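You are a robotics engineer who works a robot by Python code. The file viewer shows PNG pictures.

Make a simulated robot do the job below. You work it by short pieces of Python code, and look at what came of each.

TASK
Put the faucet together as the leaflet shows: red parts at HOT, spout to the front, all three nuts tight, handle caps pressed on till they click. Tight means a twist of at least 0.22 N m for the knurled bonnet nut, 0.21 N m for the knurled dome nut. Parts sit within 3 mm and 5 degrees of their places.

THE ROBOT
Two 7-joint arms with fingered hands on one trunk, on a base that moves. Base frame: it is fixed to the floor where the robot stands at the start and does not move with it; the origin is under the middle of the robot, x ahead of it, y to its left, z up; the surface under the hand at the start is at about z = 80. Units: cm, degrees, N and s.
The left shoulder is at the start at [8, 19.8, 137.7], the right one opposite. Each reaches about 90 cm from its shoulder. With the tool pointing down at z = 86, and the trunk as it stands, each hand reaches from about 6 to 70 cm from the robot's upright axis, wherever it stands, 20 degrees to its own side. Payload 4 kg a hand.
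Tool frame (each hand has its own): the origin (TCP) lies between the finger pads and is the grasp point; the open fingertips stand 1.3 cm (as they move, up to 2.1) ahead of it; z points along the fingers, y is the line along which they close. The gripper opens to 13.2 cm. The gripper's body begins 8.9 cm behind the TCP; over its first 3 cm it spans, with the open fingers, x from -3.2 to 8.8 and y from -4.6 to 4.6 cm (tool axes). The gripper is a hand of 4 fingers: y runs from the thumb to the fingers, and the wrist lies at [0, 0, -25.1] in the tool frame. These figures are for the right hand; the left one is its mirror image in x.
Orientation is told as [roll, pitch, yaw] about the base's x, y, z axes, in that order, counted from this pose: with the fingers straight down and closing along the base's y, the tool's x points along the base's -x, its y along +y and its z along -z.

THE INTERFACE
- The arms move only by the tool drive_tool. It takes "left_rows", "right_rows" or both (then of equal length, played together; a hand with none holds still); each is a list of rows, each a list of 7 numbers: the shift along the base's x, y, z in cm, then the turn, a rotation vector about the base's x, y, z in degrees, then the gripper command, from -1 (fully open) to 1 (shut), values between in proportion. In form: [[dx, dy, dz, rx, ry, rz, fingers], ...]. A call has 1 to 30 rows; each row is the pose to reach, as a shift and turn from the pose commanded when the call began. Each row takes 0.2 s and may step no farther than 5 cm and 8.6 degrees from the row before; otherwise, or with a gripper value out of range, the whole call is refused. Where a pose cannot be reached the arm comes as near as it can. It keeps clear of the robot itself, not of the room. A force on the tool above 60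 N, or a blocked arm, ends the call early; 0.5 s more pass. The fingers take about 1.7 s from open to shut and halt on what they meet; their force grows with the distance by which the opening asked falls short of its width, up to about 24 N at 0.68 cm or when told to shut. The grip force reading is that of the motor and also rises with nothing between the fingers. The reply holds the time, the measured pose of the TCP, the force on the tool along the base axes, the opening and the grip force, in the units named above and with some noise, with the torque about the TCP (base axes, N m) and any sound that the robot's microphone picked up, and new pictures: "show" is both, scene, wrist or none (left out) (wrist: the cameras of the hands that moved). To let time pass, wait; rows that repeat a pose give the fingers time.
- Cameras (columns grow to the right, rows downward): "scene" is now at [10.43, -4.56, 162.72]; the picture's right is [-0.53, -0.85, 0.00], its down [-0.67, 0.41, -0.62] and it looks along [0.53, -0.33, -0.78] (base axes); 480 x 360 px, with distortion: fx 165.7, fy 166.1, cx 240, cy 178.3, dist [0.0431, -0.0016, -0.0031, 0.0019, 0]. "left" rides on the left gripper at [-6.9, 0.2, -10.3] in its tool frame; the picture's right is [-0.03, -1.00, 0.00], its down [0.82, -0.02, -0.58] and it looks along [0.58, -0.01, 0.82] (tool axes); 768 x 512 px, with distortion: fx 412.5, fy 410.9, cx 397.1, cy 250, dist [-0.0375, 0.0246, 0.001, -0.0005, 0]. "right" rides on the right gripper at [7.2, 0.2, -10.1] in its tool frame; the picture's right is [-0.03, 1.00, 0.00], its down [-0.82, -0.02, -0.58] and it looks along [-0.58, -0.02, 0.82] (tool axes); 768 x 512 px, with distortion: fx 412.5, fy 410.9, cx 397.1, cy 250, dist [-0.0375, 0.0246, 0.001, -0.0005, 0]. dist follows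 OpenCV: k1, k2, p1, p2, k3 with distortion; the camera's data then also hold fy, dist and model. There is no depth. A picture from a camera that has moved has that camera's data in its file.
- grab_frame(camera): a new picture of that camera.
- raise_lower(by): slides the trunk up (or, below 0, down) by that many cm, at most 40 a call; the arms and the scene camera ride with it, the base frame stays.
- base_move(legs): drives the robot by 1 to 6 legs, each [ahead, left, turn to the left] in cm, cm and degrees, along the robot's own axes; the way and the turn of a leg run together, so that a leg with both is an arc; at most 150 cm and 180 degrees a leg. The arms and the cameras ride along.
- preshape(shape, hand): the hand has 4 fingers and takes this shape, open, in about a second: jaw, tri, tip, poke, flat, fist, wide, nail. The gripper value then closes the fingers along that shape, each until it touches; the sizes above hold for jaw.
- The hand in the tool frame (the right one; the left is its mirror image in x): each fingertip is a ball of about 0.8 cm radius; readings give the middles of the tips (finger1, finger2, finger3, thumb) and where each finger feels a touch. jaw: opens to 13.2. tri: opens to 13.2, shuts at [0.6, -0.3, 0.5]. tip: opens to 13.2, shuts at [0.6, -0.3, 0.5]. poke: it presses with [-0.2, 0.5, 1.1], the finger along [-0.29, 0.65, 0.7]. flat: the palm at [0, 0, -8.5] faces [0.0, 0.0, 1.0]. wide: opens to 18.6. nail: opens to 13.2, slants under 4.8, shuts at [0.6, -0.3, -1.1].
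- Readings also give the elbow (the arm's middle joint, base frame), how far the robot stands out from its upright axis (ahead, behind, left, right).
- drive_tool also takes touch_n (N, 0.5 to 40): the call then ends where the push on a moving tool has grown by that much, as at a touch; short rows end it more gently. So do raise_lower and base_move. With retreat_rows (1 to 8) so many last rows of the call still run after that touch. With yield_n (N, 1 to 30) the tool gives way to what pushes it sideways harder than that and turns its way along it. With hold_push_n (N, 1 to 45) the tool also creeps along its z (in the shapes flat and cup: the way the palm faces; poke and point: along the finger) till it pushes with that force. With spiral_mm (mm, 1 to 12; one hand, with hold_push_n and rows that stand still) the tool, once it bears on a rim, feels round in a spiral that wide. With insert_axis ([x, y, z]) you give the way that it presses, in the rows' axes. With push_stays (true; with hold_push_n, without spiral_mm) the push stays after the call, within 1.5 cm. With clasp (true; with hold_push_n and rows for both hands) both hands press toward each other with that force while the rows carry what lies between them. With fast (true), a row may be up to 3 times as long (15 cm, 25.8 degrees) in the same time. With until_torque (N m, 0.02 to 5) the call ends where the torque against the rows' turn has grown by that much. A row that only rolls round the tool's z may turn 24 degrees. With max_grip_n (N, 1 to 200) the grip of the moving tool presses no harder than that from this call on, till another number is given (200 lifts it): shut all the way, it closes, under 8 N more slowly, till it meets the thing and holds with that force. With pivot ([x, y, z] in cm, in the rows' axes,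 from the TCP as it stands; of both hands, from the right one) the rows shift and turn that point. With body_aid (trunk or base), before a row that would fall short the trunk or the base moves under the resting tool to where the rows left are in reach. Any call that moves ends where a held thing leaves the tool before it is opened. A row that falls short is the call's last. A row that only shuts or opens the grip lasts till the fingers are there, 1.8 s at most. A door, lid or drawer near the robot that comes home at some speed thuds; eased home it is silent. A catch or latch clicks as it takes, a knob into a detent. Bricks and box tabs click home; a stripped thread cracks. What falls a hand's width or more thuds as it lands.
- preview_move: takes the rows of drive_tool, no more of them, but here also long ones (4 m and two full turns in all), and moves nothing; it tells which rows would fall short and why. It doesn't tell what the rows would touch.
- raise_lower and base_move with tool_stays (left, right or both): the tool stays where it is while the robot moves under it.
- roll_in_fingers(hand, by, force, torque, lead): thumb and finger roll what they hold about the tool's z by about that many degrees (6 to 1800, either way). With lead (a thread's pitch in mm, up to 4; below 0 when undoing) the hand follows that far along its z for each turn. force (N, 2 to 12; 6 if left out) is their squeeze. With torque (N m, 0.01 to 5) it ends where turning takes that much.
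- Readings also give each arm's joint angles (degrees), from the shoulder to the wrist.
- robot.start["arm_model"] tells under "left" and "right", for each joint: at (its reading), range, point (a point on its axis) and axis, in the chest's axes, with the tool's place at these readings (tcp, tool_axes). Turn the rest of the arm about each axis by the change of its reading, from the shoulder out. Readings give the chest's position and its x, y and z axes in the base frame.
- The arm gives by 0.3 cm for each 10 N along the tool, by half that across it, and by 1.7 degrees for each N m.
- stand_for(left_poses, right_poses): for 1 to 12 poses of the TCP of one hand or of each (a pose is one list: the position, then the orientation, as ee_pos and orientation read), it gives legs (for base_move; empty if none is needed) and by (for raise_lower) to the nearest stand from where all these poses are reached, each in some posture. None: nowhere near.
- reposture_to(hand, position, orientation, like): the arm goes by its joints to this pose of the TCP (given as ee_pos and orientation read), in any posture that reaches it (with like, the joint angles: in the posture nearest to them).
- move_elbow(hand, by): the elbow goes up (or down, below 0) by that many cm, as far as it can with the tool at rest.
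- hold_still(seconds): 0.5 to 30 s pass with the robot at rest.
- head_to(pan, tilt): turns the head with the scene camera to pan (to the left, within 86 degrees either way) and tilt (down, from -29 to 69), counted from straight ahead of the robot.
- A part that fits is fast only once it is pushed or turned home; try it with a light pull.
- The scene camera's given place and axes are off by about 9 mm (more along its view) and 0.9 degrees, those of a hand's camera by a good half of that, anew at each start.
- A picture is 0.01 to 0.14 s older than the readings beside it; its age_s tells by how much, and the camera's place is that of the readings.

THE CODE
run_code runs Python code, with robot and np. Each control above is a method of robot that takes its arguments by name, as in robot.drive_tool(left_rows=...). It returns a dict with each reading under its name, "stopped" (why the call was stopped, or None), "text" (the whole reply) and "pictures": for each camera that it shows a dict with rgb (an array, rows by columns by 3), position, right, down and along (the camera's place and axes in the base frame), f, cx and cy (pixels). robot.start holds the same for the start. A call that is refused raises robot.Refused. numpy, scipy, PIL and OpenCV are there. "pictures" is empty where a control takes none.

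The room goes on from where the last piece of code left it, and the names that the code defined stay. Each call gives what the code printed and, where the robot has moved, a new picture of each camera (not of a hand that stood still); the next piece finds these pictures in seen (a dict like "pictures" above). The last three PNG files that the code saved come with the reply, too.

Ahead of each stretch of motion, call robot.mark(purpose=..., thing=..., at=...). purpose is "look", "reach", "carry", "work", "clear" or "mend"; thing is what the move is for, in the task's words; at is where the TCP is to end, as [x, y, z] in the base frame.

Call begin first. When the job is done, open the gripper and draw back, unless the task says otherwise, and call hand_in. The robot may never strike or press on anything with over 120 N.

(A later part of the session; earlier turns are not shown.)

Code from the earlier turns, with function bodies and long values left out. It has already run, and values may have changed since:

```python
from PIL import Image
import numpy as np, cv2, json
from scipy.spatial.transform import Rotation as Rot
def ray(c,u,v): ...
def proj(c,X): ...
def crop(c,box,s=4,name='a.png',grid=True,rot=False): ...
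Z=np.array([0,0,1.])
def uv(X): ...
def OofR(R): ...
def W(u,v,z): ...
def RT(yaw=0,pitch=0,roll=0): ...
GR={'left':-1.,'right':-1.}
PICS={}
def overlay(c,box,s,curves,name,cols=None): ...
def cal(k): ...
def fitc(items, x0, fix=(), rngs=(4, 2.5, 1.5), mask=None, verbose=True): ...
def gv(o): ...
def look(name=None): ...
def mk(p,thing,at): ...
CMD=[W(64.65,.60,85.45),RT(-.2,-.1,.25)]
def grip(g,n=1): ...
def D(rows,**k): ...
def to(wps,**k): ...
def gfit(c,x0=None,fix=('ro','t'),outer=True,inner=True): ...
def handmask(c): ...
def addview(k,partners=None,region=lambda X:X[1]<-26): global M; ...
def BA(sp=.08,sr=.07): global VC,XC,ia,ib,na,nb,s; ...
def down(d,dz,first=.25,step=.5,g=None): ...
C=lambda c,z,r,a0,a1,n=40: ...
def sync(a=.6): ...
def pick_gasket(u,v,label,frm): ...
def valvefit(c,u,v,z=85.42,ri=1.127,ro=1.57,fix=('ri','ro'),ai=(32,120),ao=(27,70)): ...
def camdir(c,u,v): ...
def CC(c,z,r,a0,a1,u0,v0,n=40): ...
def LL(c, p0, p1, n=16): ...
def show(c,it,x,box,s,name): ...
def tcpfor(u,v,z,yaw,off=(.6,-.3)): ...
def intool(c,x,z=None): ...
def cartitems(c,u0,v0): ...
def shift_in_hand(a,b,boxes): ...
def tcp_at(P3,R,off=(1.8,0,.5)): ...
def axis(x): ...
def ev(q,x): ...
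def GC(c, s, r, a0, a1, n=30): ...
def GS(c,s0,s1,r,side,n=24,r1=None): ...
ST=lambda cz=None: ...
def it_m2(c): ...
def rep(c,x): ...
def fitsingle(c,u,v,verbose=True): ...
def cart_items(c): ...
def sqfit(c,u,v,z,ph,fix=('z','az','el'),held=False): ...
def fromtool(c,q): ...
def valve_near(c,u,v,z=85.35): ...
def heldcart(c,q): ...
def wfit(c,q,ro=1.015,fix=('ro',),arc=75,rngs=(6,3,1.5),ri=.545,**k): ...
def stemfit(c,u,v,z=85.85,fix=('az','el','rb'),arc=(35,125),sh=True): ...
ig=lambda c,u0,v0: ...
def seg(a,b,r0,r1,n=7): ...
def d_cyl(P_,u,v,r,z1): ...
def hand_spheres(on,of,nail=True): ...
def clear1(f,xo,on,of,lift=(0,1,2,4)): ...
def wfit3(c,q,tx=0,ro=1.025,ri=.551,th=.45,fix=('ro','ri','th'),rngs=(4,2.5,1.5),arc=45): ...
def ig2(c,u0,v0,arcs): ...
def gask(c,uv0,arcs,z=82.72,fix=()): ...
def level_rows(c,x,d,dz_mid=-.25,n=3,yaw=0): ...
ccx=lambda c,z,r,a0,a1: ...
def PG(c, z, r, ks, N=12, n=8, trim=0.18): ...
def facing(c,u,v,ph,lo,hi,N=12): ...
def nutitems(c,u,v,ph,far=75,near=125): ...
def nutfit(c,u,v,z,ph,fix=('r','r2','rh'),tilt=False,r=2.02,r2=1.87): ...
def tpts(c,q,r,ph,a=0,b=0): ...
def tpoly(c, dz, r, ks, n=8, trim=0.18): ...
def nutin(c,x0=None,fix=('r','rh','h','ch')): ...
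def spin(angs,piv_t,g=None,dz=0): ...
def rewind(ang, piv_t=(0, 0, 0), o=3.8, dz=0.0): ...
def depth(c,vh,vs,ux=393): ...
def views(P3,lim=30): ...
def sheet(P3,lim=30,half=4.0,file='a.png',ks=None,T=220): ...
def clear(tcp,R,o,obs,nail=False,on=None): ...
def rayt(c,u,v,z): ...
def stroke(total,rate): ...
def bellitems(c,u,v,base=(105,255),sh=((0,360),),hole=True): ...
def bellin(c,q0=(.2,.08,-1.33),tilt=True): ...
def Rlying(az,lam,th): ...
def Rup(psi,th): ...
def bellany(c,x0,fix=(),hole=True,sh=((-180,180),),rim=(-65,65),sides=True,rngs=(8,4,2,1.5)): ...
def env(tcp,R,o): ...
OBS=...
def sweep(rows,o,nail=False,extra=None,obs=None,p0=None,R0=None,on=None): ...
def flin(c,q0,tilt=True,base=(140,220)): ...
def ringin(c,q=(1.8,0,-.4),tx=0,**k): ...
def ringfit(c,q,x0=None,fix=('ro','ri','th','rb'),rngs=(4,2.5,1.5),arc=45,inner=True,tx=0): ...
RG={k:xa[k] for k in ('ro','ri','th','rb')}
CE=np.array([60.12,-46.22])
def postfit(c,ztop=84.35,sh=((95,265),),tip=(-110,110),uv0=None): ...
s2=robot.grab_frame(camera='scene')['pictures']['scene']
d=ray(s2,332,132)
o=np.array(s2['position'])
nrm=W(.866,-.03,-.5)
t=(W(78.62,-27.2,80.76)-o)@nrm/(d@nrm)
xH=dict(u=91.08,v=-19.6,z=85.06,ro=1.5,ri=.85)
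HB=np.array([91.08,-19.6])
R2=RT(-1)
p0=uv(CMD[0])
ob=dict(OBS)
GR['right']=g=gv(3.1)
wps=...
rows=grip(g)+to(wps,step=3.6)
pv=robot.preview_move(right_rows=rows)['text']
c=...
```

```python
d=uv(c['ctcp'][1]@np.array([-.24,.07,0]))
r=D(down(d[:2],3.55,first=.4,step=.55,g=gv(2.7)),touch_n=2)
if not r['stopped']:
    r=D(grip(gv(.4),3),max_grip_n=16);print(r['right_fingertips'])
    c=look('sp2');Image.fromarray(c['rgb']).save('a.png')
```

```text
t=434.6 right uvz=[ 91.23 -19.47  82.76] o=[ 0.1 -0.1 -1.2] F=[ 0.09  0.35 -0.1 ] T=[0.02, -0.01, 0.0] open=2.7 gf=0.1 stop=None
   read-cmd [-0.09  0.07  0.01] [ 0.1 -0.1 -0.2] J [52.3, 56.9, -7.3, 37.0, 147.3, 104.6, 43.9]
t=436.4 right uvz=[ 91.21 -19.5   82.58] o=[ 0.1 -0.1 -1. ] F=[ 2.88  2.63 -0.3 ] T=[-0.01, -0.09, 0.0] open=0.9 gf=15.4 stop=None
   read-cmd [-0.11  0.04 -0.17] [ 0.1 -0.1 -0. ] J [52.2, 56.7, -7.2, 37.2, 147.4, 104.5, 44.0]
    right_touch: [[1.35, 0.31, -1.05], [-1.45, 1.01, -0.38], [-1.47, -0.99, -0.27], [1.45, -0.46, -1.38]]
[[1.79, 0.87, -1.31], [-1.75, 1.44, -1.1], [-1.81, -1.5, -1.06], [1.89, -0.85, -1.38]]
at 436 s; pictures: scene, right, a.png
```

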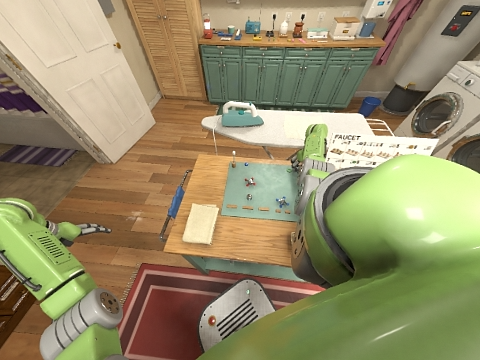

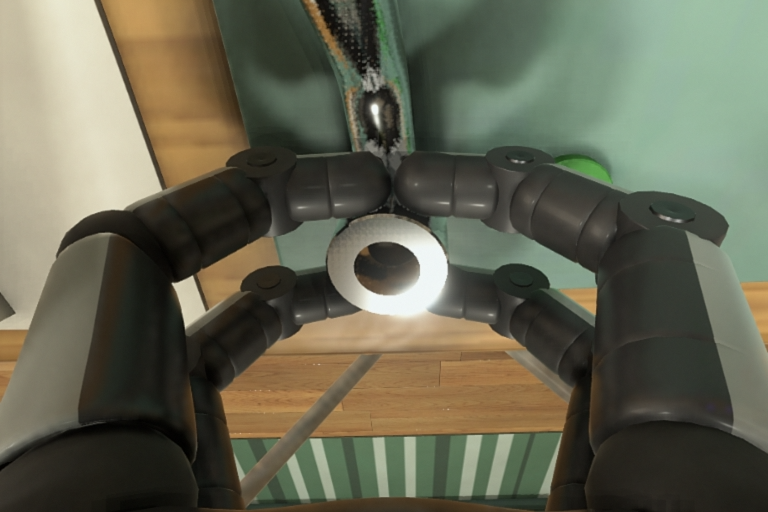

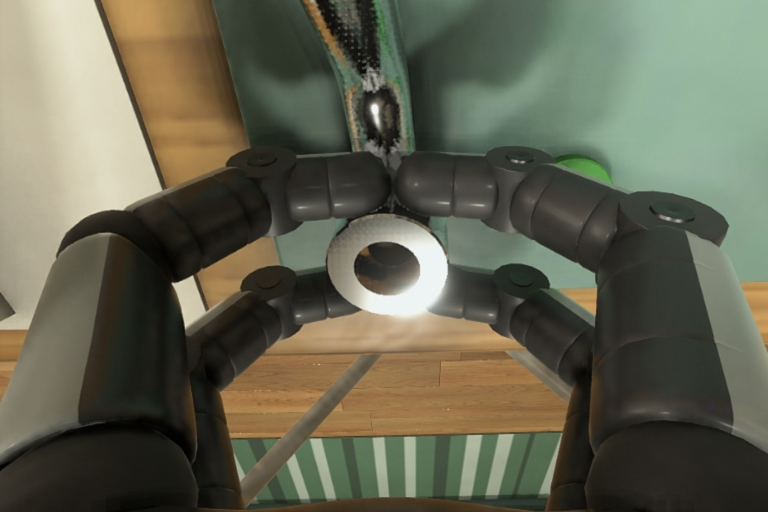

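```python
def hubfit(c,q,x0=None,fix=('ro','ri'),arcs=((0,360),),rngs=(8,4,2,1.5),ih=((0,360),)):
    e=fromtool(c,q);it=[CC(c,'z','ro',a,b,e[0],e[1]) for a,b in arcs]+[CC(c,'z','ri',a,b,e[0],e[1]) for a,b in ih]
    x=dict(u=e[0],v=e[1],z=e[2],ro=1.571,ri=.859,a=0,b=0);x.update(x0 or {});x=fitc(it,x,fix=fix,rngs=rngs)
    nn=c['ctcp'][1].T@W(-x['a'],-x['b'],1);print('in tool',intool(c,x),'tilt',np.degrees(np.arctan2(-nn[:2],-nn[2])));return x,it
x1_,_=hubfit(cal('sp1'),(-.26,.07,1.25))
xh,it=hubfit(c,(0,-.2,-2.3));show(c,it,xh,(290,130,490,330),5,'b.png');print(fromtool(c,(0,0,0)))
```

```text
{'u': 91.482, 'v': -19.529, 'z': 84.693, 'ro': 1.571, 'ri': 0.859, 'a': 0.123, 'b': -0.013} n 75 med 0.23
in tool [-0.46  0.07  1.61] tilt [-7.1  -0.71]
{'u': 91.528, 'v': -19.598, 'z': 84.777, 'ro': 1.571, 'ri': 0.859, 'a': 0.037, 'b': 0.075} n 72 med 0.21
in tool [-0.19 -0.22 -2.25] tilt [-1.91  4.26]
[ 91.35 -19.37  82.52]
at 436 s; pictures: b.png
```

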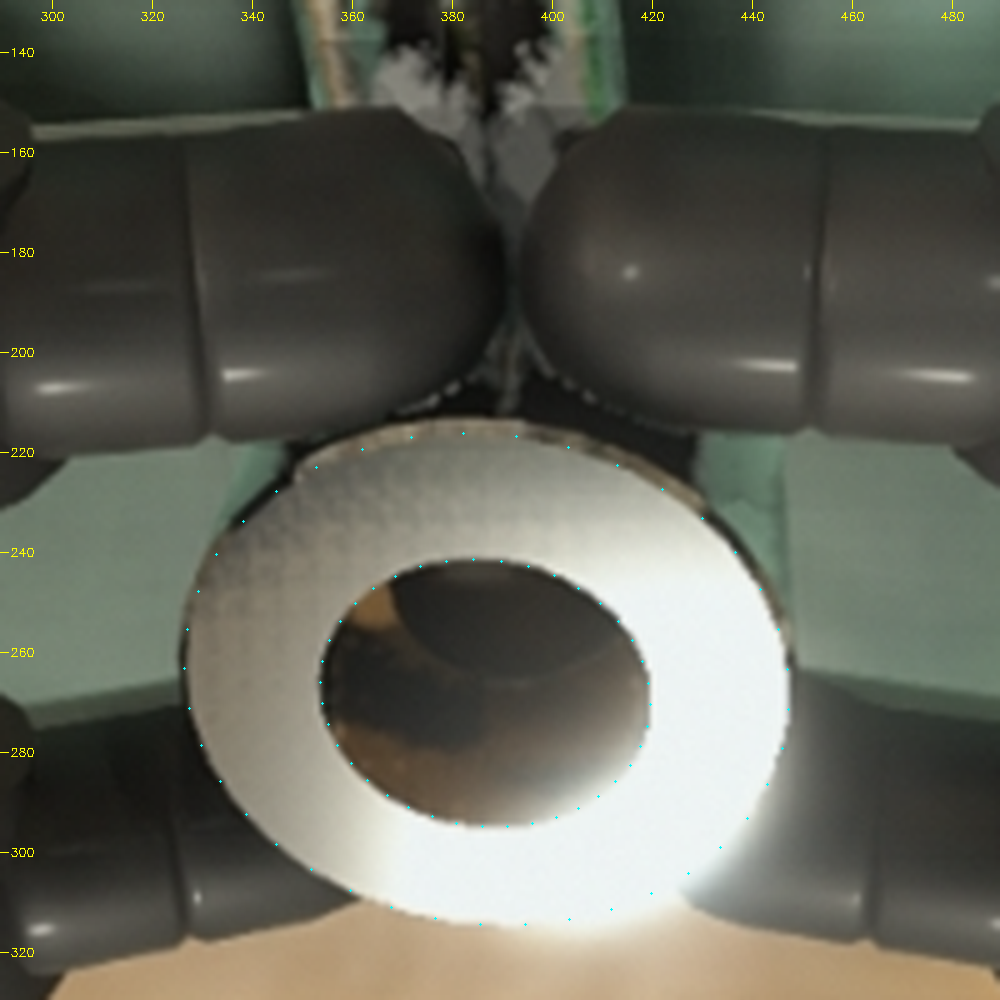

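```python
mk('carry','spout',W(*CE,87))
g=GR['right']
r=D([[*map(float,W(.05,.05,z)),0,0,0,g] for z in (.4,1.0,1.5)],touch_n=6);print(r['right_fingertips'])
c=look('sp3');xh,it=hubfit(c,(-.19,-.22,-2.25));show(c,it,xh,(250,0,530,330),3,'b.png')
```

```text
t=438.2 right uvz=[ 91.33 -19.35  84.4 ] o=[ 0.1  0.1 -1.1] F=[ 0.42 -0.27 -2.8 ] T=[-0.03, -0.11, -0.02] open=0.87 gf=15.9 stop=None
   read-cmd [-0.04  0.14  0.15] [ 0.1  0.1 -0.1] J [52.1, 54.9, -5.0, 40.5, 144.6, 110.0, 41.5]
    right_touch: [[1.43, 0.29, -0.96], [-1.34, 0.92, -0.41], [-1.38, -0.98, -0.32], [1.52, -0.47, -1.15]]
[[1.82, 0.68, -1.33], [-1.79, 1.4, -1.11], [-1.81, -1.5, -1.06], [1.89, -0.85, -1.38]]
{'u': 91.519, 'v': -19.777, 'z': 86.468, 'ro': 1.571, 'ri': 0.859, 'a': 0.032, 'b': 0.089} n 75 med 0.21
in tool [-0.19 -0.28 -2.24] tilt [-1.86  5.04]
at 438 s; pictures: scene, right, b.png
```

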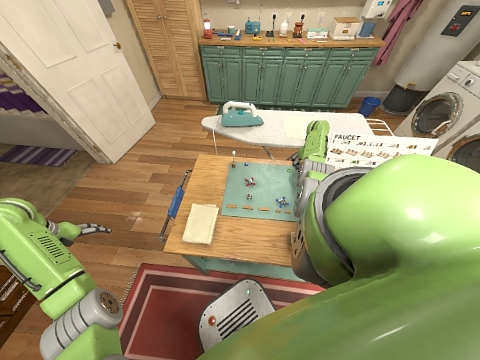

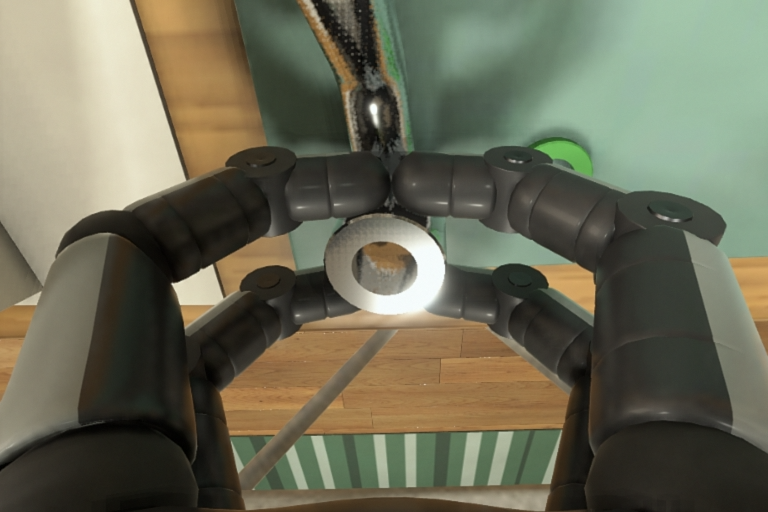

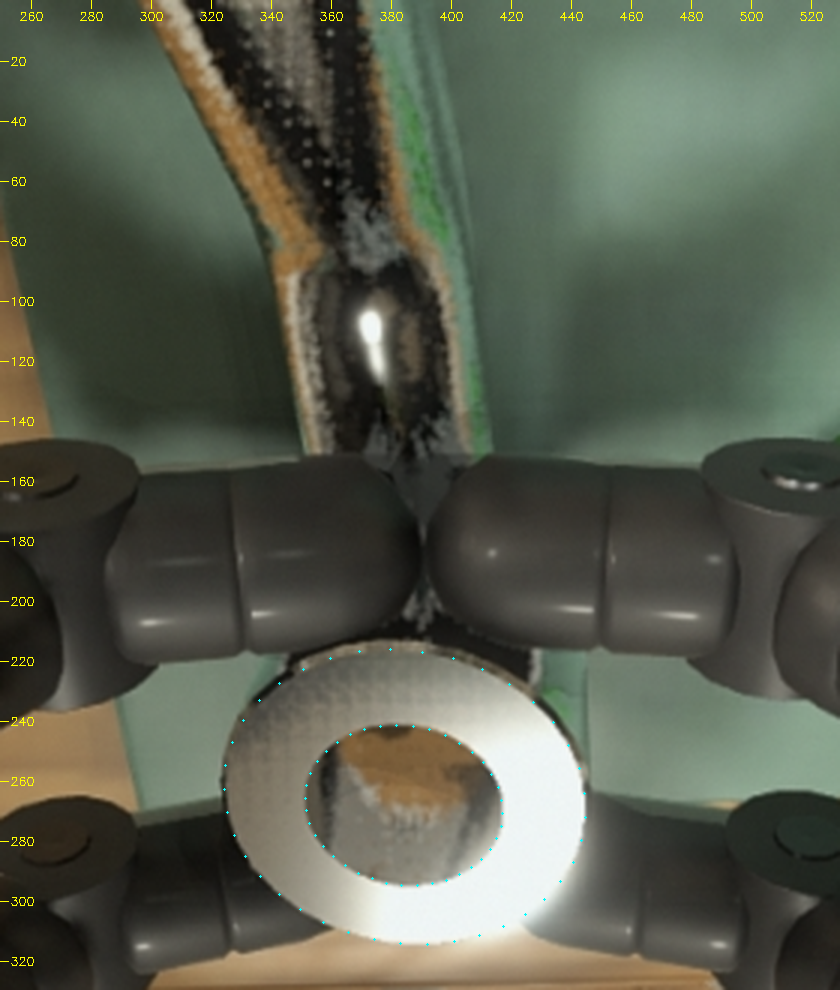

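```python
r=D([[*map(float,W(0,v,z)),0,0,0,g] for v,z in ((0,.6),(0,1.6),(0,2.6),(.2,3.3),(.6,3.7))]);print(r['right_fingertips'])
c=look('sp4');xh,it=hubfit(c,(-.19,-.28,-2.25))
def tubedir(c,xh,dz=2.55,s=(2.7,3.6),verbose=True,az0=185):
    n=W(-xh['a'],-xh['b'],1);n/=np.linalg.norm(n);o=W(xh['u'],xh['v'],xh['z'])-n*dz
    def side(sg):
        def fn(x):
            a=W(np.cos(np.radians(x['az'])),np.sin(np.radians(x['az'])),0);a-=n*(a@n);a/=np.linalg.norm(a)
            e=c['position']-o;e-=a*(e@a);L=np.linalg.norm(e);e/=L;f=np.cross(a,e);k=x['r']/L
            return o+np.outer(np.linspace(*s,20),a)+x['r']*(k*e+sg*np.sqrt(1-k*k)*f)
        return (c,fn)
    it=[side(1),side(-1)];return fitc(it,dict(az=az0,r=.85),rngs=(8,4,2,1.5),verbose=verbose),it
xt,itt=tubedir(c,xh);overlay(c,(250,0,530,330),3,[proj(c,f(xh)) for _,f in it]+[proj(c,f(xt)) for _,f in itt],'b.png')
```

```text
t=439.8 right uvz=[ 91.32 -18.79  87.95] o=[ 0.1  0.2 -1.1] F=[-0.43  0.91 -2.8 ] T=[-0.05, -0.09, 0.02] open=0.86 gf=16.1 stop=None
   read-cmd [-0.05  0.1   0.  ] [ 0.1  0.2 -0.1] J [51.6, 51.6, 0.2, 46.1, 138.6, 121.1, 36.0]
    right_touch: [[1.47, 0.2, -0.93], [-1.39, 0.88, -0.44], [-1.43, -0.97, -0.34], [1.53, -0.5, -1.31]]
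[[1.82, 0.68, -1.33], [-1.79, 1.4, -1.11], [-1.81, -1.5, -1.06], [1.89, -0.85, -1.38]]
{'u': 91.417, 'v': -19.174, 'z': 90.206, 'ro': 1.571, 'ri': 0.859, 'a': 0.023, 'b': 0.103} n 75 med 0.2
in tool [-0.18 -0.31 -2.25] tilt [-1.44  5.88]
{'az': 185.271, 'r': 0.86} n 40 med 0.02
at 440 s; pictures: scene, right, b.png
```

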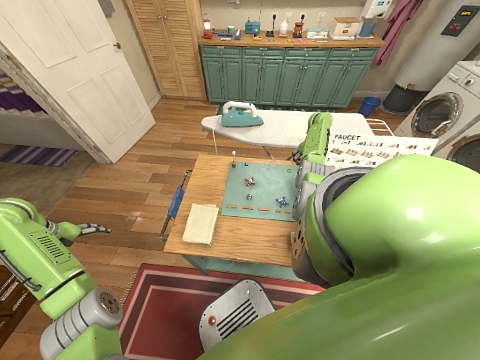

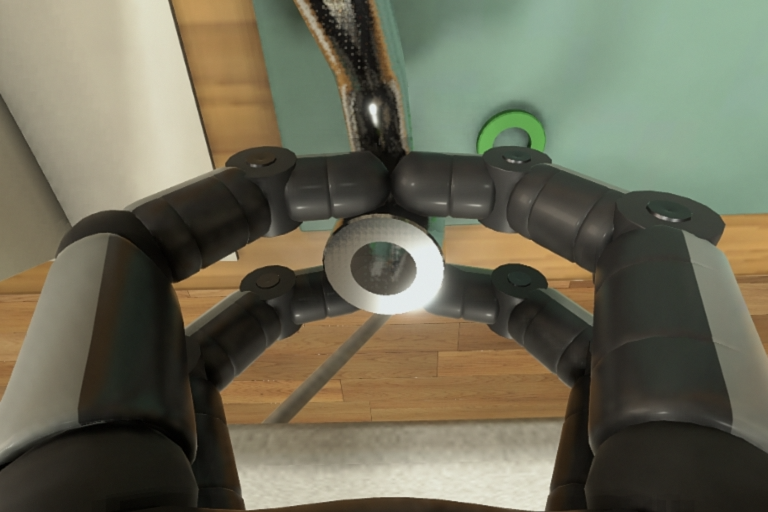

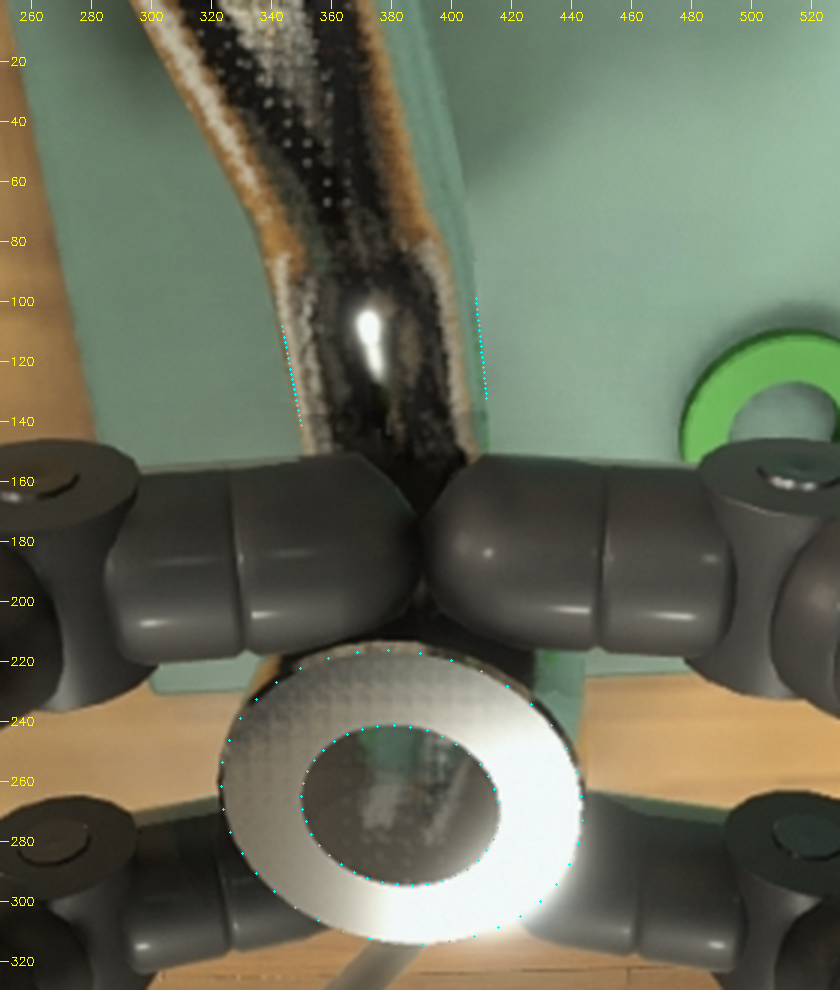

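```python
def plumb(c,x,dyaw,lead=1.0):
    nrm=W(-x['a']*1.0,-x['b']*lead,1);nrm/=np.linalg.norm(nrm);ax=np.cross(nrm,Z);rv=ax/np.linalg.norm(ax)*np.arcsin(np.linalg.norm(ax))
    return Rot.from_euler('z',dyaw,degrees=True).as_matrix()@Rot.from_rotvec(rv).as_matrix()
Rr=plumb(c,xh,178.94-xt['az'],1.15);R1=Rr@CMD[1];print(OofR(R1))
qh=intool(c,xh);pe=tcp_at((*CE,95.5),R1,qh);print(pe);p0=uv(CMD[0])
rows=to([((88,-17.3,90),R1),((80,-18,92.3),R1),((71,-26,93.7),R1),((pe[0]+1.2,pe[1]+2.5,93.8),R1),(pe,R1)],step=3.8)
sp=(np.array([(0,0,1.0),(3,0,.4),(8,0,-2.5),(12,0,-.4)]),np.array([1.7,.9,.9,.9]))
pv=robot.preview_move(right_rows=rows)['text'];print(len(rows),pv,sweep(rows,1.2,nail=True,obs={k:v for k,v in ob.items() if k not in('tube','noz')},extra=sp))
if pv.startswith('every'):
    r=D(rows);print(r['right_fingertips']);c=look('sp5')
    n=uv(c['ctcp'][1]@np.array([np.sin(np.radians(1.4)),-np.sin(np.radians(6.5)),-1]))
    xh,it=hubfit(c,(-.18,-.34,-2.25),dict(a=-n[0]/n[2],b=-n[1]/n[2]));xt,itt=tubedir(c,xh,az0=179)
    overlay(c,(250,0,530,330),3,[proj(c,f(xh)) for _,f in it]+[proj(c,f(xt)) for _,f in itt],'b.png')
```

```text
[ -6.76   1.22 -27.2 ]
[ 59.9  -46.15  93.23]
15 every row is in reach
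right fingertips at the last pose, as now bent (base frame): [[39.5, -62.1, 94.4], [43.0, -63.1, 94.1], [41.6, -65.7, 94.3], [38.7, -63.3, 94.7]] {'cen': (-0.06, 14)}
t=443.4 right uvz=[ 59.83 -46.13  93.19] o=[-6.7  1.4 -7.4] F=[ 0.7  -0.17 -2.  ] T=[-0.03, -0.11, 0.01] open=0.84 gf=15.3 stop=None
   read-cmd [-0.07  0.02 -0.04] [0.06 0.18 0.  ] J [92.6, 7.6, 48.4, 61.1, 113.2, 148.8, -20.6]
    right_touch: [[1.5, 0.07, -1.41], [-1.35, 0.87, -0.39], [-1.48, -1.11, -0.37], [1.49, -0.34, -0.95]]
[[1.88, 0.43, -1.49], [-1.79, 1.4, -1.11], [-1.9, -1.45, -0.84], [1.82, -0.82, -1.48]]
{'u': 60.178, 'v': -46.159, 'z': 95.57, 'ro': 1.571, 'ri': 0.859, 'a': -0.042, 'b': -0.021} n 74 med 0.26
in tool [-0.36 -0.31 -2.18] tilt [0.77 5.16]
code193:9: RuntimeWarning: invalid value encountered in sqrt
  return o+np.outer(np.linspace(*s,20),a)+x['r']*(k*e+sg*np.sqrt(1-k*k)*f)
{'az': 179.171, 'r': 0.889} n 40 med 0.0
at 443 s; pictures: scene, right, b.png
```

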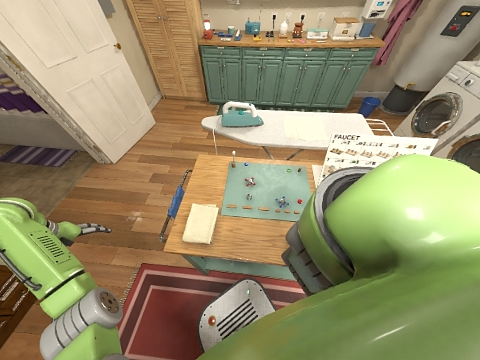

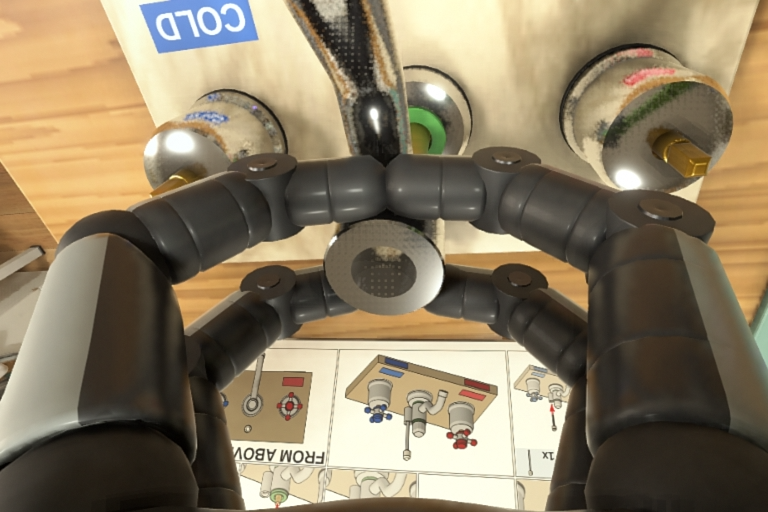

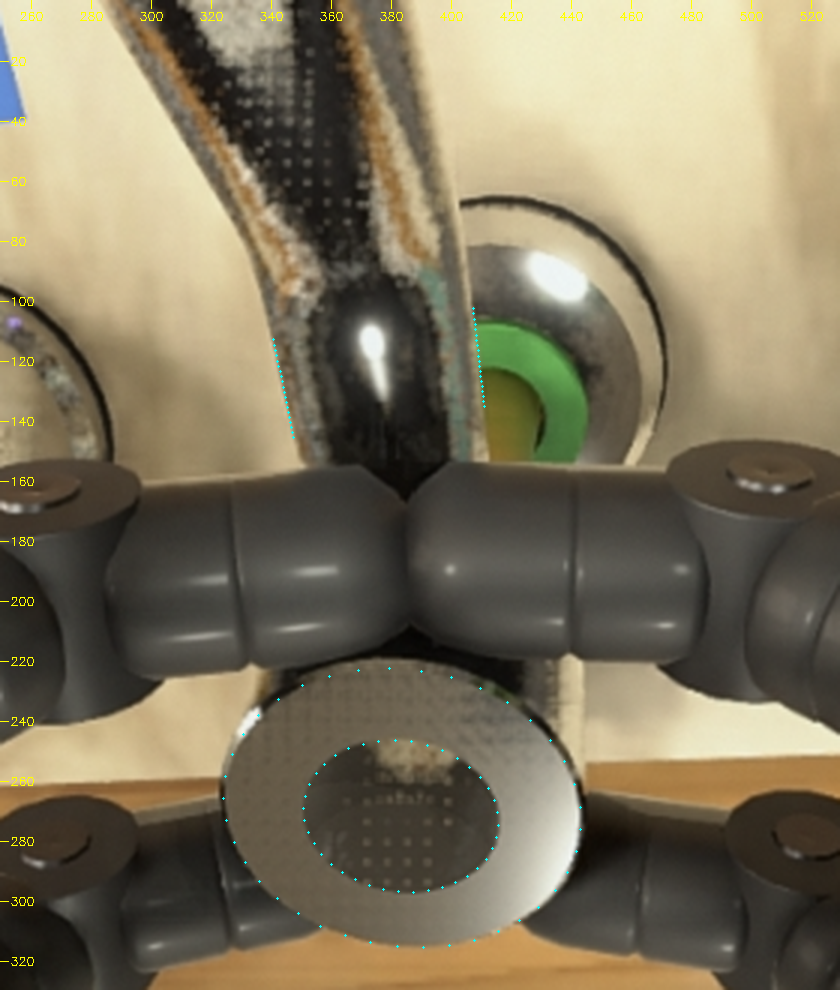

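```python
def side_ab(c,s0,s1,r,sg,n=16):
    def fn(x):
        a=W(-x['a'],-x['b'],1);a/=np.linalg.norm(a);o=W(x['u'],x['v'],x['z']);e=c['position']-o;e-=a*(e@a);L=np.linalg.norm(e);e/=L;f=np.cross(a,e);rr=ev(r,x);k=rr/L
        return o+np.outer(np.linspace(s0,s1,n),a)+rr*(k*e+sg*np.sqrt(1-k*k)*f)
    return (c,fn)
def hub2(c,xh,sides=((1,-.3,-1.6),),rngs=(3,2,1.5),fix=('ro','ri','rw')):
    it=[CC(c,'z','ri',0,360,xh['u'],xh['v']),CC(c,'z','ro',-70,70,xh['u'],xh['v'])]+[side_ab(c,s0,s1,'rw',sg) for sg,s0,s1 in sides]
    x=fitc(it,dict(dict(rw=1.62),**xh),fix=fix,rngs=rngs);return x,it
for sg in (1,-1): print(sg,proj(c,side_ab(c,-.3,-1.6,1.62,sg,n=3)[1](xh)).round(1).tolist())
crop(c,(315,205,455,325),7,'a.png')
b0=camdir(c,*CE)
itf=[CC(c,'z-.26',2.452,95,172,*CE),CC(c,'z+.5',1.45,100,165,*CE),CC(c,'z-1.57-.26',2.89,105,172,*CE)]
xx=dict(u=CE[0],v=CE[1],z=84.35)
if proj(c,itf[0][1](xx))[:,0].mean()<405: itf=[CC(c,'z-.26',2.452,188,265,*CE),CC(c,'z+.5',1.45,195,260,*CE),CC(c,'z-1.57-.26',2.89,188,255,*CE)]
xf=fitc(itf,xx,rngs=(6,3,1.5));xf2=fitc(itf,xx,fix=('z',),rngs=(6,3,1.5));show(c,itf,xf,(390,55,490,160),8,'b.png')
```

```text
1 [[327.3, 244.5], [332.5, 231.0], [337.3, 218.7]]
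-1 [[444.9, 265.1], [444.7, 250.7], [444.5, 237.6]]
{'u': 60.132, 'v': -46.235, 'z': 84.103} n 104 med 0.18
{'u': 60.072, 'v': -46.234, 'z': 84.35} n 100 med 0.17
at 443 s; pictures: a.png, b.png
```

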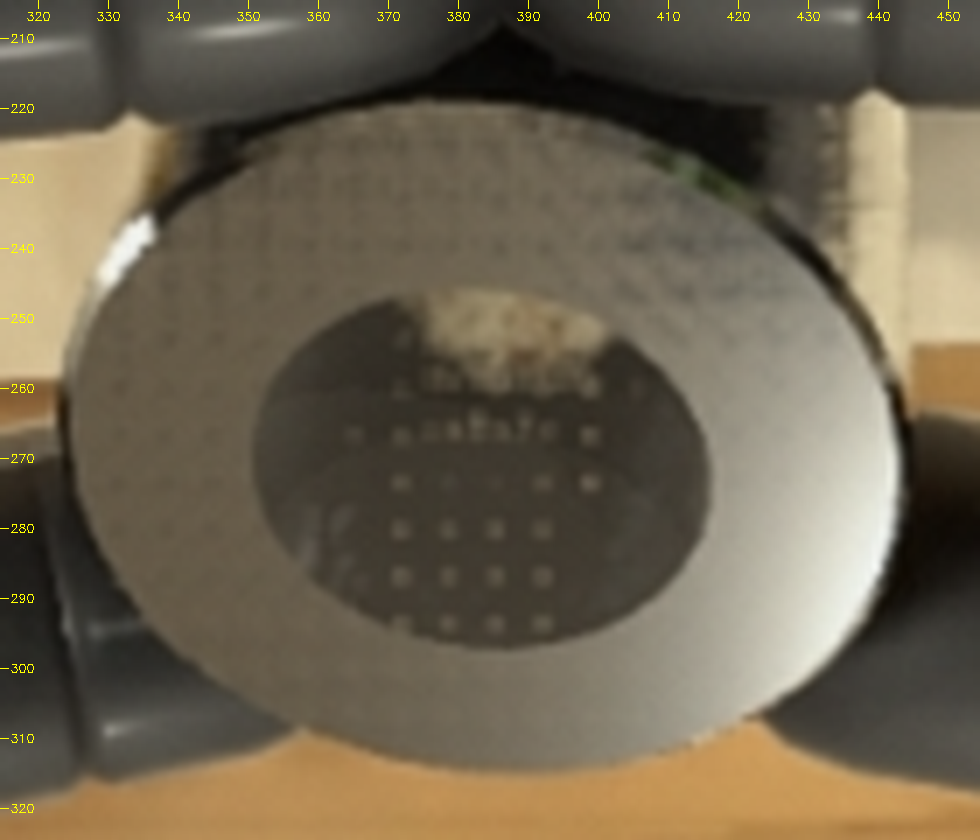

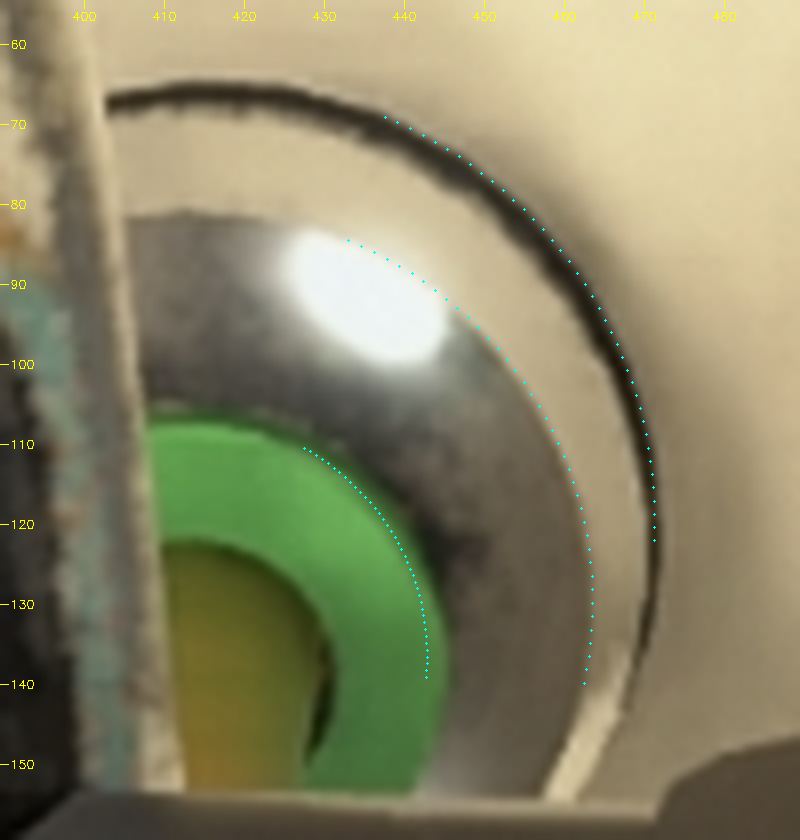

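```python
xl_=dict(xh,a=-.047,b=-.021)
rows=level_rows(c,xl_,(.10,.01,-.5),dz_mid=-4.2,n=2,yaw=-.2);e=rows[-1]
rows+=[[e[0],e[1],e[2]-z]+e[3:] for z in np.arange(.45,6.6,.45)]
r=D([[float(x) for x in r_] for r_ in rows],touch_n=4);print(r['right_fingertips'])
c=look('sp6');n=uv(c['ctcp'][1]@np.array([-np.sin(np.radians(1)),-np.sin(np.radians(5.2)),-1]))
xh,it=hubfit(c,(-.36,-.31,-2.2),dict(a=-n[0]/n[2],b=-n[1]/n[2]));show(c,it,xh,(250,0,530,360),3,'b.png')
```

```text
t=447.3 right uvz=[ 59.85 -46.04  86.85] o=[-5.5 -1.2 -7.5] F=[ 2.63 -0.22 -2.8 ] T=[0.0, -0.1, 0.01] open=0.79 gf=16.1 stop=stopped in row 16 (right hand): the force on the tool changed by as much as was asked; the commanded pose now lies on the row's line, as far along as the tool got
   read-cmd [0. 0. 0.] [0. 0. 0.] J [94.0, 9.1, 34.8, 66.9, 127.4, 134.2, -9.3]
    right_touch: [[1.63, 0.08, -1.3], [-1.35, 0.86, -0.33], [-1.47, -1.12, -0.47], [1.53, -0.32, -1.04]]
    stopped in row 16 (right hand): the force on the tool changed by as much as was asked; the commanded pose now lies on the row's line, as far along as the tool got
[[1.88, 0.43, -1.49], [-1.79, 1.4, -1.11], [-1.9, -1.45, -0.84], [1.82, -0.82, -1.48]]
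{'u': 60.161, 'v': -46.371, 'z': 89.039, 'ro': 1.571, 'ri': 0.859, 'a': 0.003, 'b': -0.008} n 66 med 0.22
in tool [-0.36 -0.3  -2.18] tilt [0.83 5.07]
at 447 s; pictures: scene, right, b.png
```

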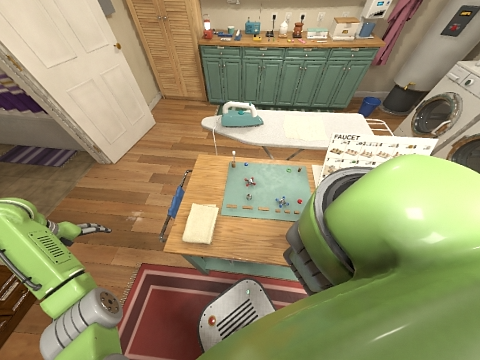

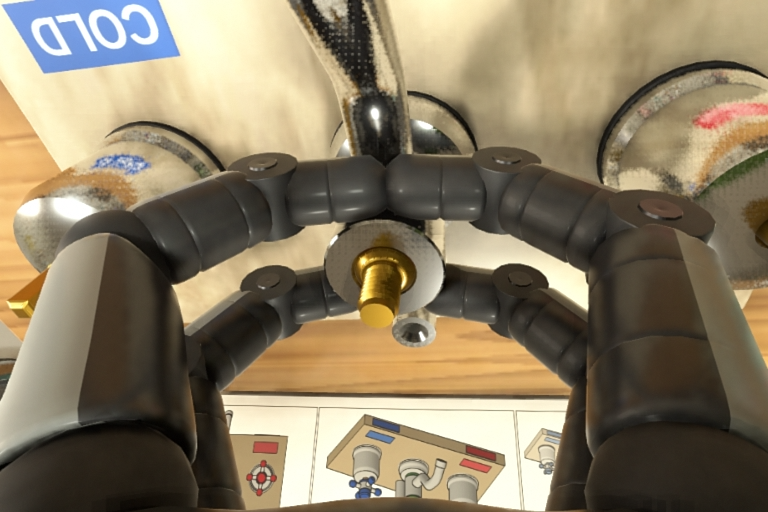

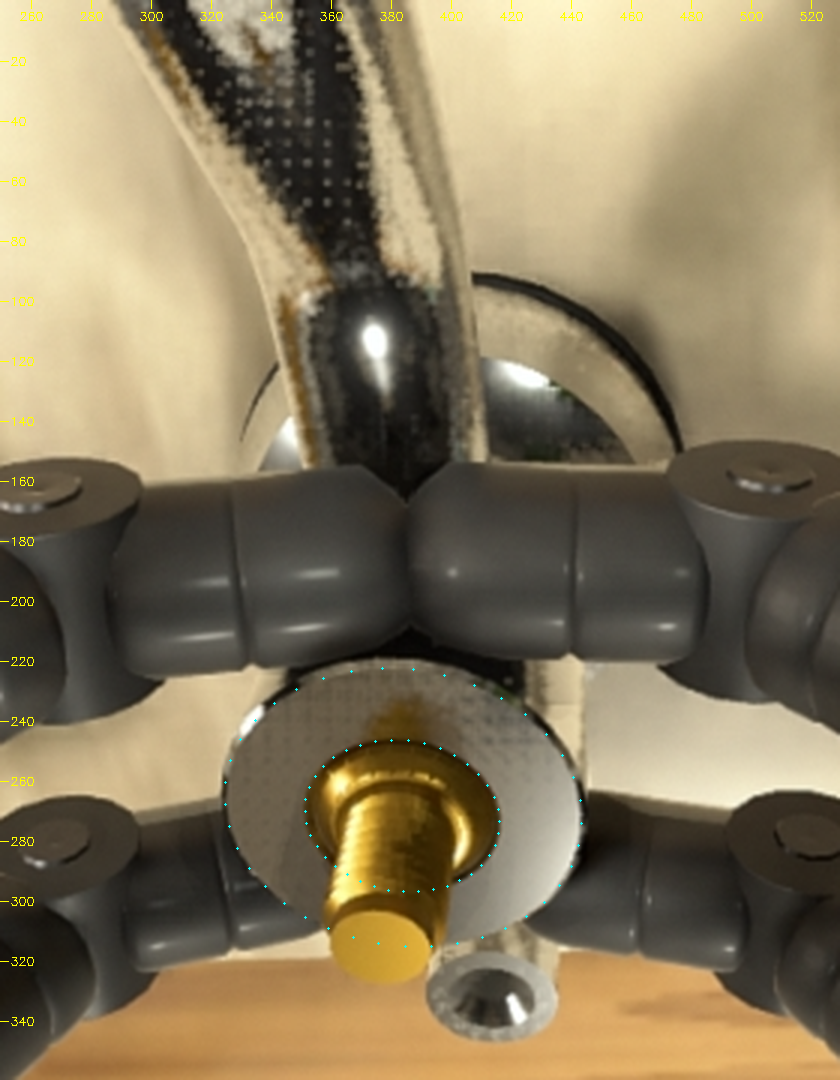

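```python
xt,itt=tubedir(c,xh,az0=179)
G1=np.array([91.4,-13.8]);R2=RT(-1);p0=uv(CMD[0]);t=tcp_at((*G1,82.4),R2,(1.8,0,0))
GR['right']=g=gv(3.0)
wps=[((p0[0]+.1,p0[1],90),None,g),((p0[0]+2.5,p0[1]+2.5,92),RT(-5),gv(3.4)),((73,-23,91.3),R2,gv(3.9)),((87,-13.5,87.5),R2,gv(3.9)),((t[0],t[1],84),R2,gv(3.9)),(t,R2,gv(3.9))]
rows=grip(g)+to(wps,step=3.7);GR['right']=gv(.4)
OBS.pop('noz');OBS.pop('tube');OBS.pop('hub');OBS.pop('r2');OBS['peg']=(91.3,-19.55,.8,84.3);OBS['hubc']=(60.1,-46.25,1.62,89.05)
OBS['cen']=(60.1,-46.25,.5,90.6)
pv=robot.preview_move(right_rows=rows+[list(np.array(rows[-1])-[0,0,2,0,0,0,0])])['text'];print(len(rows),pv,sweep(rows,3.9,nail=True))
for yaw in (-1,-30,-45,-60,30,45,60,90):
    R=RT(yaw);tt=tcp_at((*G1,80.5),R,(1.8,0,0));print(yaw,tt.round(1),np.hypot(tt[0]-33.2,tt[1]+4.9).round(1),sweep([[0]*7],3.9,nail=True,p0=W(*tt),R0=R))
```

```text
{'az': 178.494, 'r': 0.854} n 37 med 0.23
18 right hand would fall short: row 19 (row 19: the arm is stretched; short by 1.1 cm and 0.0 degrees; the last pose is in reach with the trunk moved by -5.0 cm; with body_aid the robot looks for a place from which the rows are in reach)
right fingertips at the last pose, as now bent (base frame): [[81.4, -43.6, 81.8], [85.1, -44.0, 81.4], [84.1, -46.7, 81.2], [81.0, -44.8, 81.8]] {'hot': (1.46, 0), 'hots': (1.91, 0), 'cen': (1.09, 2), 'peg': (-0.66, 17), 'hubc': (0.43, 0), 'floor': (1.83, 17)}
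-1 [ 93.2 -13.8  80.5] 60.7 {'peg': (-1.59, 0), 'floor': (-0.07, 0)}
-30 [ 93.  -14.7  80.5] 60.6 {'peg': (-1.0, 0), 'floor': (-0.07, 0)}
-45 [ 92.7 -15.1  80.5] 60.3 {'peg': (-1.28, 0), 'floor': (-0.07, 0)}
-60 [ 92.3 -15.4  80.5] 60.0 {'peg': (-0.3, 0), 'floor': (-0.07, 0)}
30 [ 93.  -12.9  80.5] 60.3 {'peg': (1.01, 0), 'floor': (-0.07, 0)}
45 [ 92.7 -12.5  80.5] 60.0 {'peg': (2.4, 0), 'floor': (-0.07, 0)}
60 [ 92.3 -12.2  80.5] 59.6 {'floor': (-0.07, 0)}
90 [ 91.4 -12.   80.5] 58.6 {'floor': (-0.07, 0)}
at 447 s; pictures: scene
```

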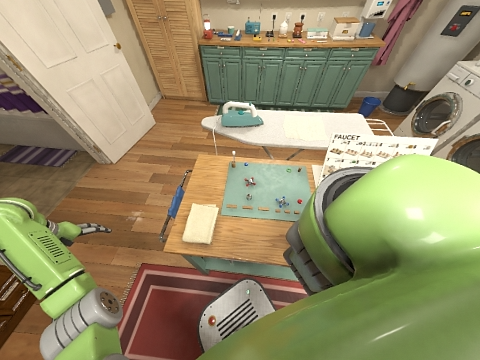

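```python
R2=RT(90);t=tcp_at((*G1,82.4),R2,(1.8,0,0))
GR['right']=g=gv(3.0)
wps=[((p0[0]+.1,p0[1],90),None,g),((p0[0]+2.5,p0[1]+2.5,92),RT(0),gv(3.4)),((73,-23,91.3),RT(40),gv(3.9)),((87,-12.8,87.5),RT(82),gv(3.9)),((t[0],t[1],84),R2,gv(3.9)),(t,R2,gv(3.9))]
rows=grip(g)+to(wps,step=3.7);GR['right']=gv(.4)
pv=robot.preview_move(right_rows=rows+[list(np.array(rows[-1])-[0,0,2.2,0,0,0,0])])['text'];print(len(rows),pv,sweep(rows,3.9,nail=True))
if pv.startswith('every'):
    mk('reach','second green ring',W(t[0],t[1],80.5))
    r=D(rows,max_grip_n=5);print(r['right_fingertips']);c=look('gr6')
    xr,it=ringfit(c,(1.8,0,1.05),dict(RG,a=0,b=0),fix=('ro','ri','th','rb','a','b'),rngs=(12,8,4,1.5));show(c,it,xr,(300,70,500,230),5,'b.png')
```

```text
19 every row is in reach
right fingertips at the last pose, as now bent (base frame): [[80.8, -43.9, 81.6], [81.2, -40.2, 81.2], [83.9, -41.1, 81.0], [82.0, -44.3, 81.6]] {'hot': (1.46, 0), 'hots': (1.91, 0), 'cen': (1.09, 2), 'hubc': (0.43, 0), 'floor': (1.83, 18)}
t=453.0 right uvz=[ 91.49 -12.2   82.35] o=[ 0.2  0.  89.7] F=[ 0.87  0.53 -0.8 ] T=[-0.02, 0.02, -0.02] open=3.82 gf=0.2 stop=None
   read-cmd [ 0.09 -0.2  -0.05] [ 0.2  0.  -0.3] J [45.1, 46.3, 10.6, 29.2, 147.3, 104.3, -39.6]
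[[1.73, 2.71, -1.1], [-1.8, 2.78, -0.99], [-1.84, -2.68, -1.07], [1.74, -2.64, -1.03]]
{'u': 91.722, 'v': -13.572, 'z': 81.331, 'ro': 1.493, 'ri': 0.858, 'th': 0.495, 'rb': 1.484, 'a': 0, 'b': 0} n 194 med 0.06
in tool [ 1.49 -0.18  1.09] tilt [-0.13 -0.24]
at 453 s; pictures: scene, right, b.png
```

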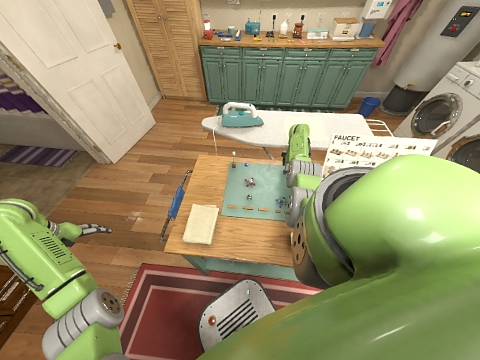

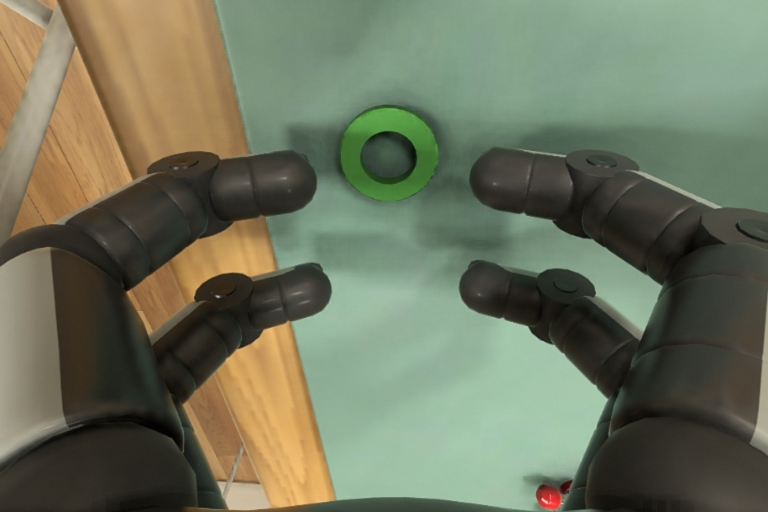

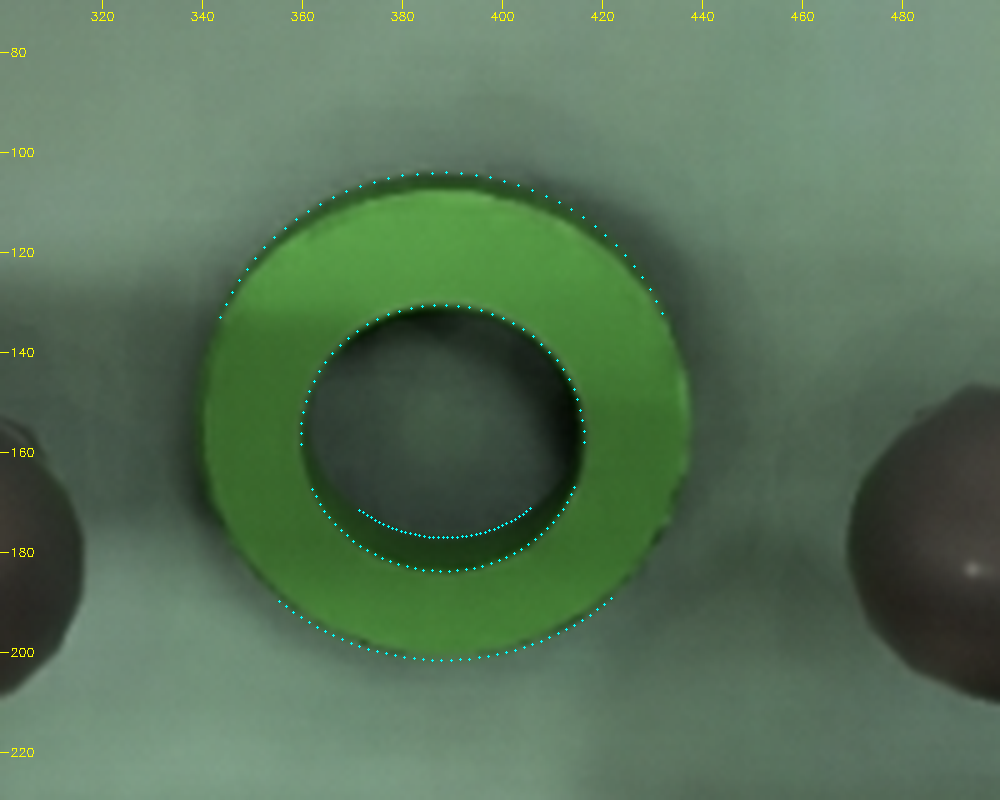

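```python
d=uv(c['ctcp'][1]@np.array([-.25,-.18,0]));g=GR['right']
r=D(down(d[:2],2.3,first=.3,step=.4),touch_n=2.5);print(r['right_fingertips'])
r=D(grip(g,1)+grip(1,9),max_grip_n=5,hold_push_n=3);print(r['right_fingertips'])
r=D([[0,0,.8,0,0,0,1],[0,0,1.6,0,0,0,1],[0,0,2.2,0,0,0,1]]);print(r['right_fingertips'])
c=look('gr7');xr,it=ringfit(c,(1.85,0,-.38),RG,rngs=(10,6,3,1.5));show(c,it,xr,(300,80,500,250),5,'b.png')
```

```text
t=454.9 right uvz=[ 91.66 -11.91  80.48] o=[ 0.2 -0.1 89.7] F=[ 0.13 -0.06  0.2 ] T=[0.02, 0.01, 0.02] open=3.85 gf=0.0 stop=stopped in row 6 (right hand): the force on the tool changed by as much as was asked; the commanded pose now lies on the row's line, as far along as the tool got
   read-cmd [0. 0. 0.] [0. 0. 0.] J [44.9, 50.8, 4.7, 26.1, 150.1, 98.2, -36.7]
    right_touch: [-, [-1.9, 2.38, -0.21], -, -]
    stopped in row 6 (right hand): the force on the tool changed by as much as was asked; the commanded pose now lies on the row's line, as far along as the tool got
[[1.73, 2.71, -1.1], [-1.74, 2.78, -1.07], [-1.88, -2.82, -1.13], [1.74, -2.64, -1.03]]
t=458.2 right uvz=[ 91.73 -11.85  80.74] o=[ 0.1  0.2 89.8] F=[0.08 0.67 3.9 ] T=[-0.07, 0.03, 0.0] open=1.13 gf=5.0 stop=None
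   read-cmd [0. 0. 0.] [0. 0. 0.] J [44.8, 50.2, 5.2, 26.5, 149.8, 98.5, -36.7]
    right_touch: [[2.0, 1.5, -0.53], -, -, [1.69, -1.42, -0.5]]
[[1.78, 2.09, -1.1], [-1.86, 0.63, -1.09], [-1.74, -0.59, -1.13], [1.81, -1.92, -1.1]]
t=459.2 right uvz=[ 91.58 -11.68  82.62] o=[ 0.3  0.1 89.8] F=[-1.14 -0.09 -0.6 ] T=[0.01, 0.0, 0.02] open=1.09 gf=4.1 stop=None
   read-cmd [-0.15  0.17 -0.32] [ 0.2 -0.1 -0. ] J [44.8, 46.6, 10.6, 29.2, 147.1, 104.7, -39.5]
    right_touch: [[2.07, 1.53, -0.45], -, -, [1.64, -1.36, -0.41]]
[[1.75, 1.94, -1.05], [-1.86, 0.63, -1.09], [-1.74, -0.59, -1.13], [1.81, -1.9, -0.95]]
{'u': 91.729, 'v': -13.6, 'z': 83.122, 'ro': 1.493, 'ri': 0.858, 'th': 0.495, 'rb': 1.484, 'a': -0.021, 'b': 0.009} n 176 med 0.24
in tool [ 1.78 -0.02 -0.47] tilt [-0.53  1.  ]
at 459 s; pictures: scene, right, b.png
```

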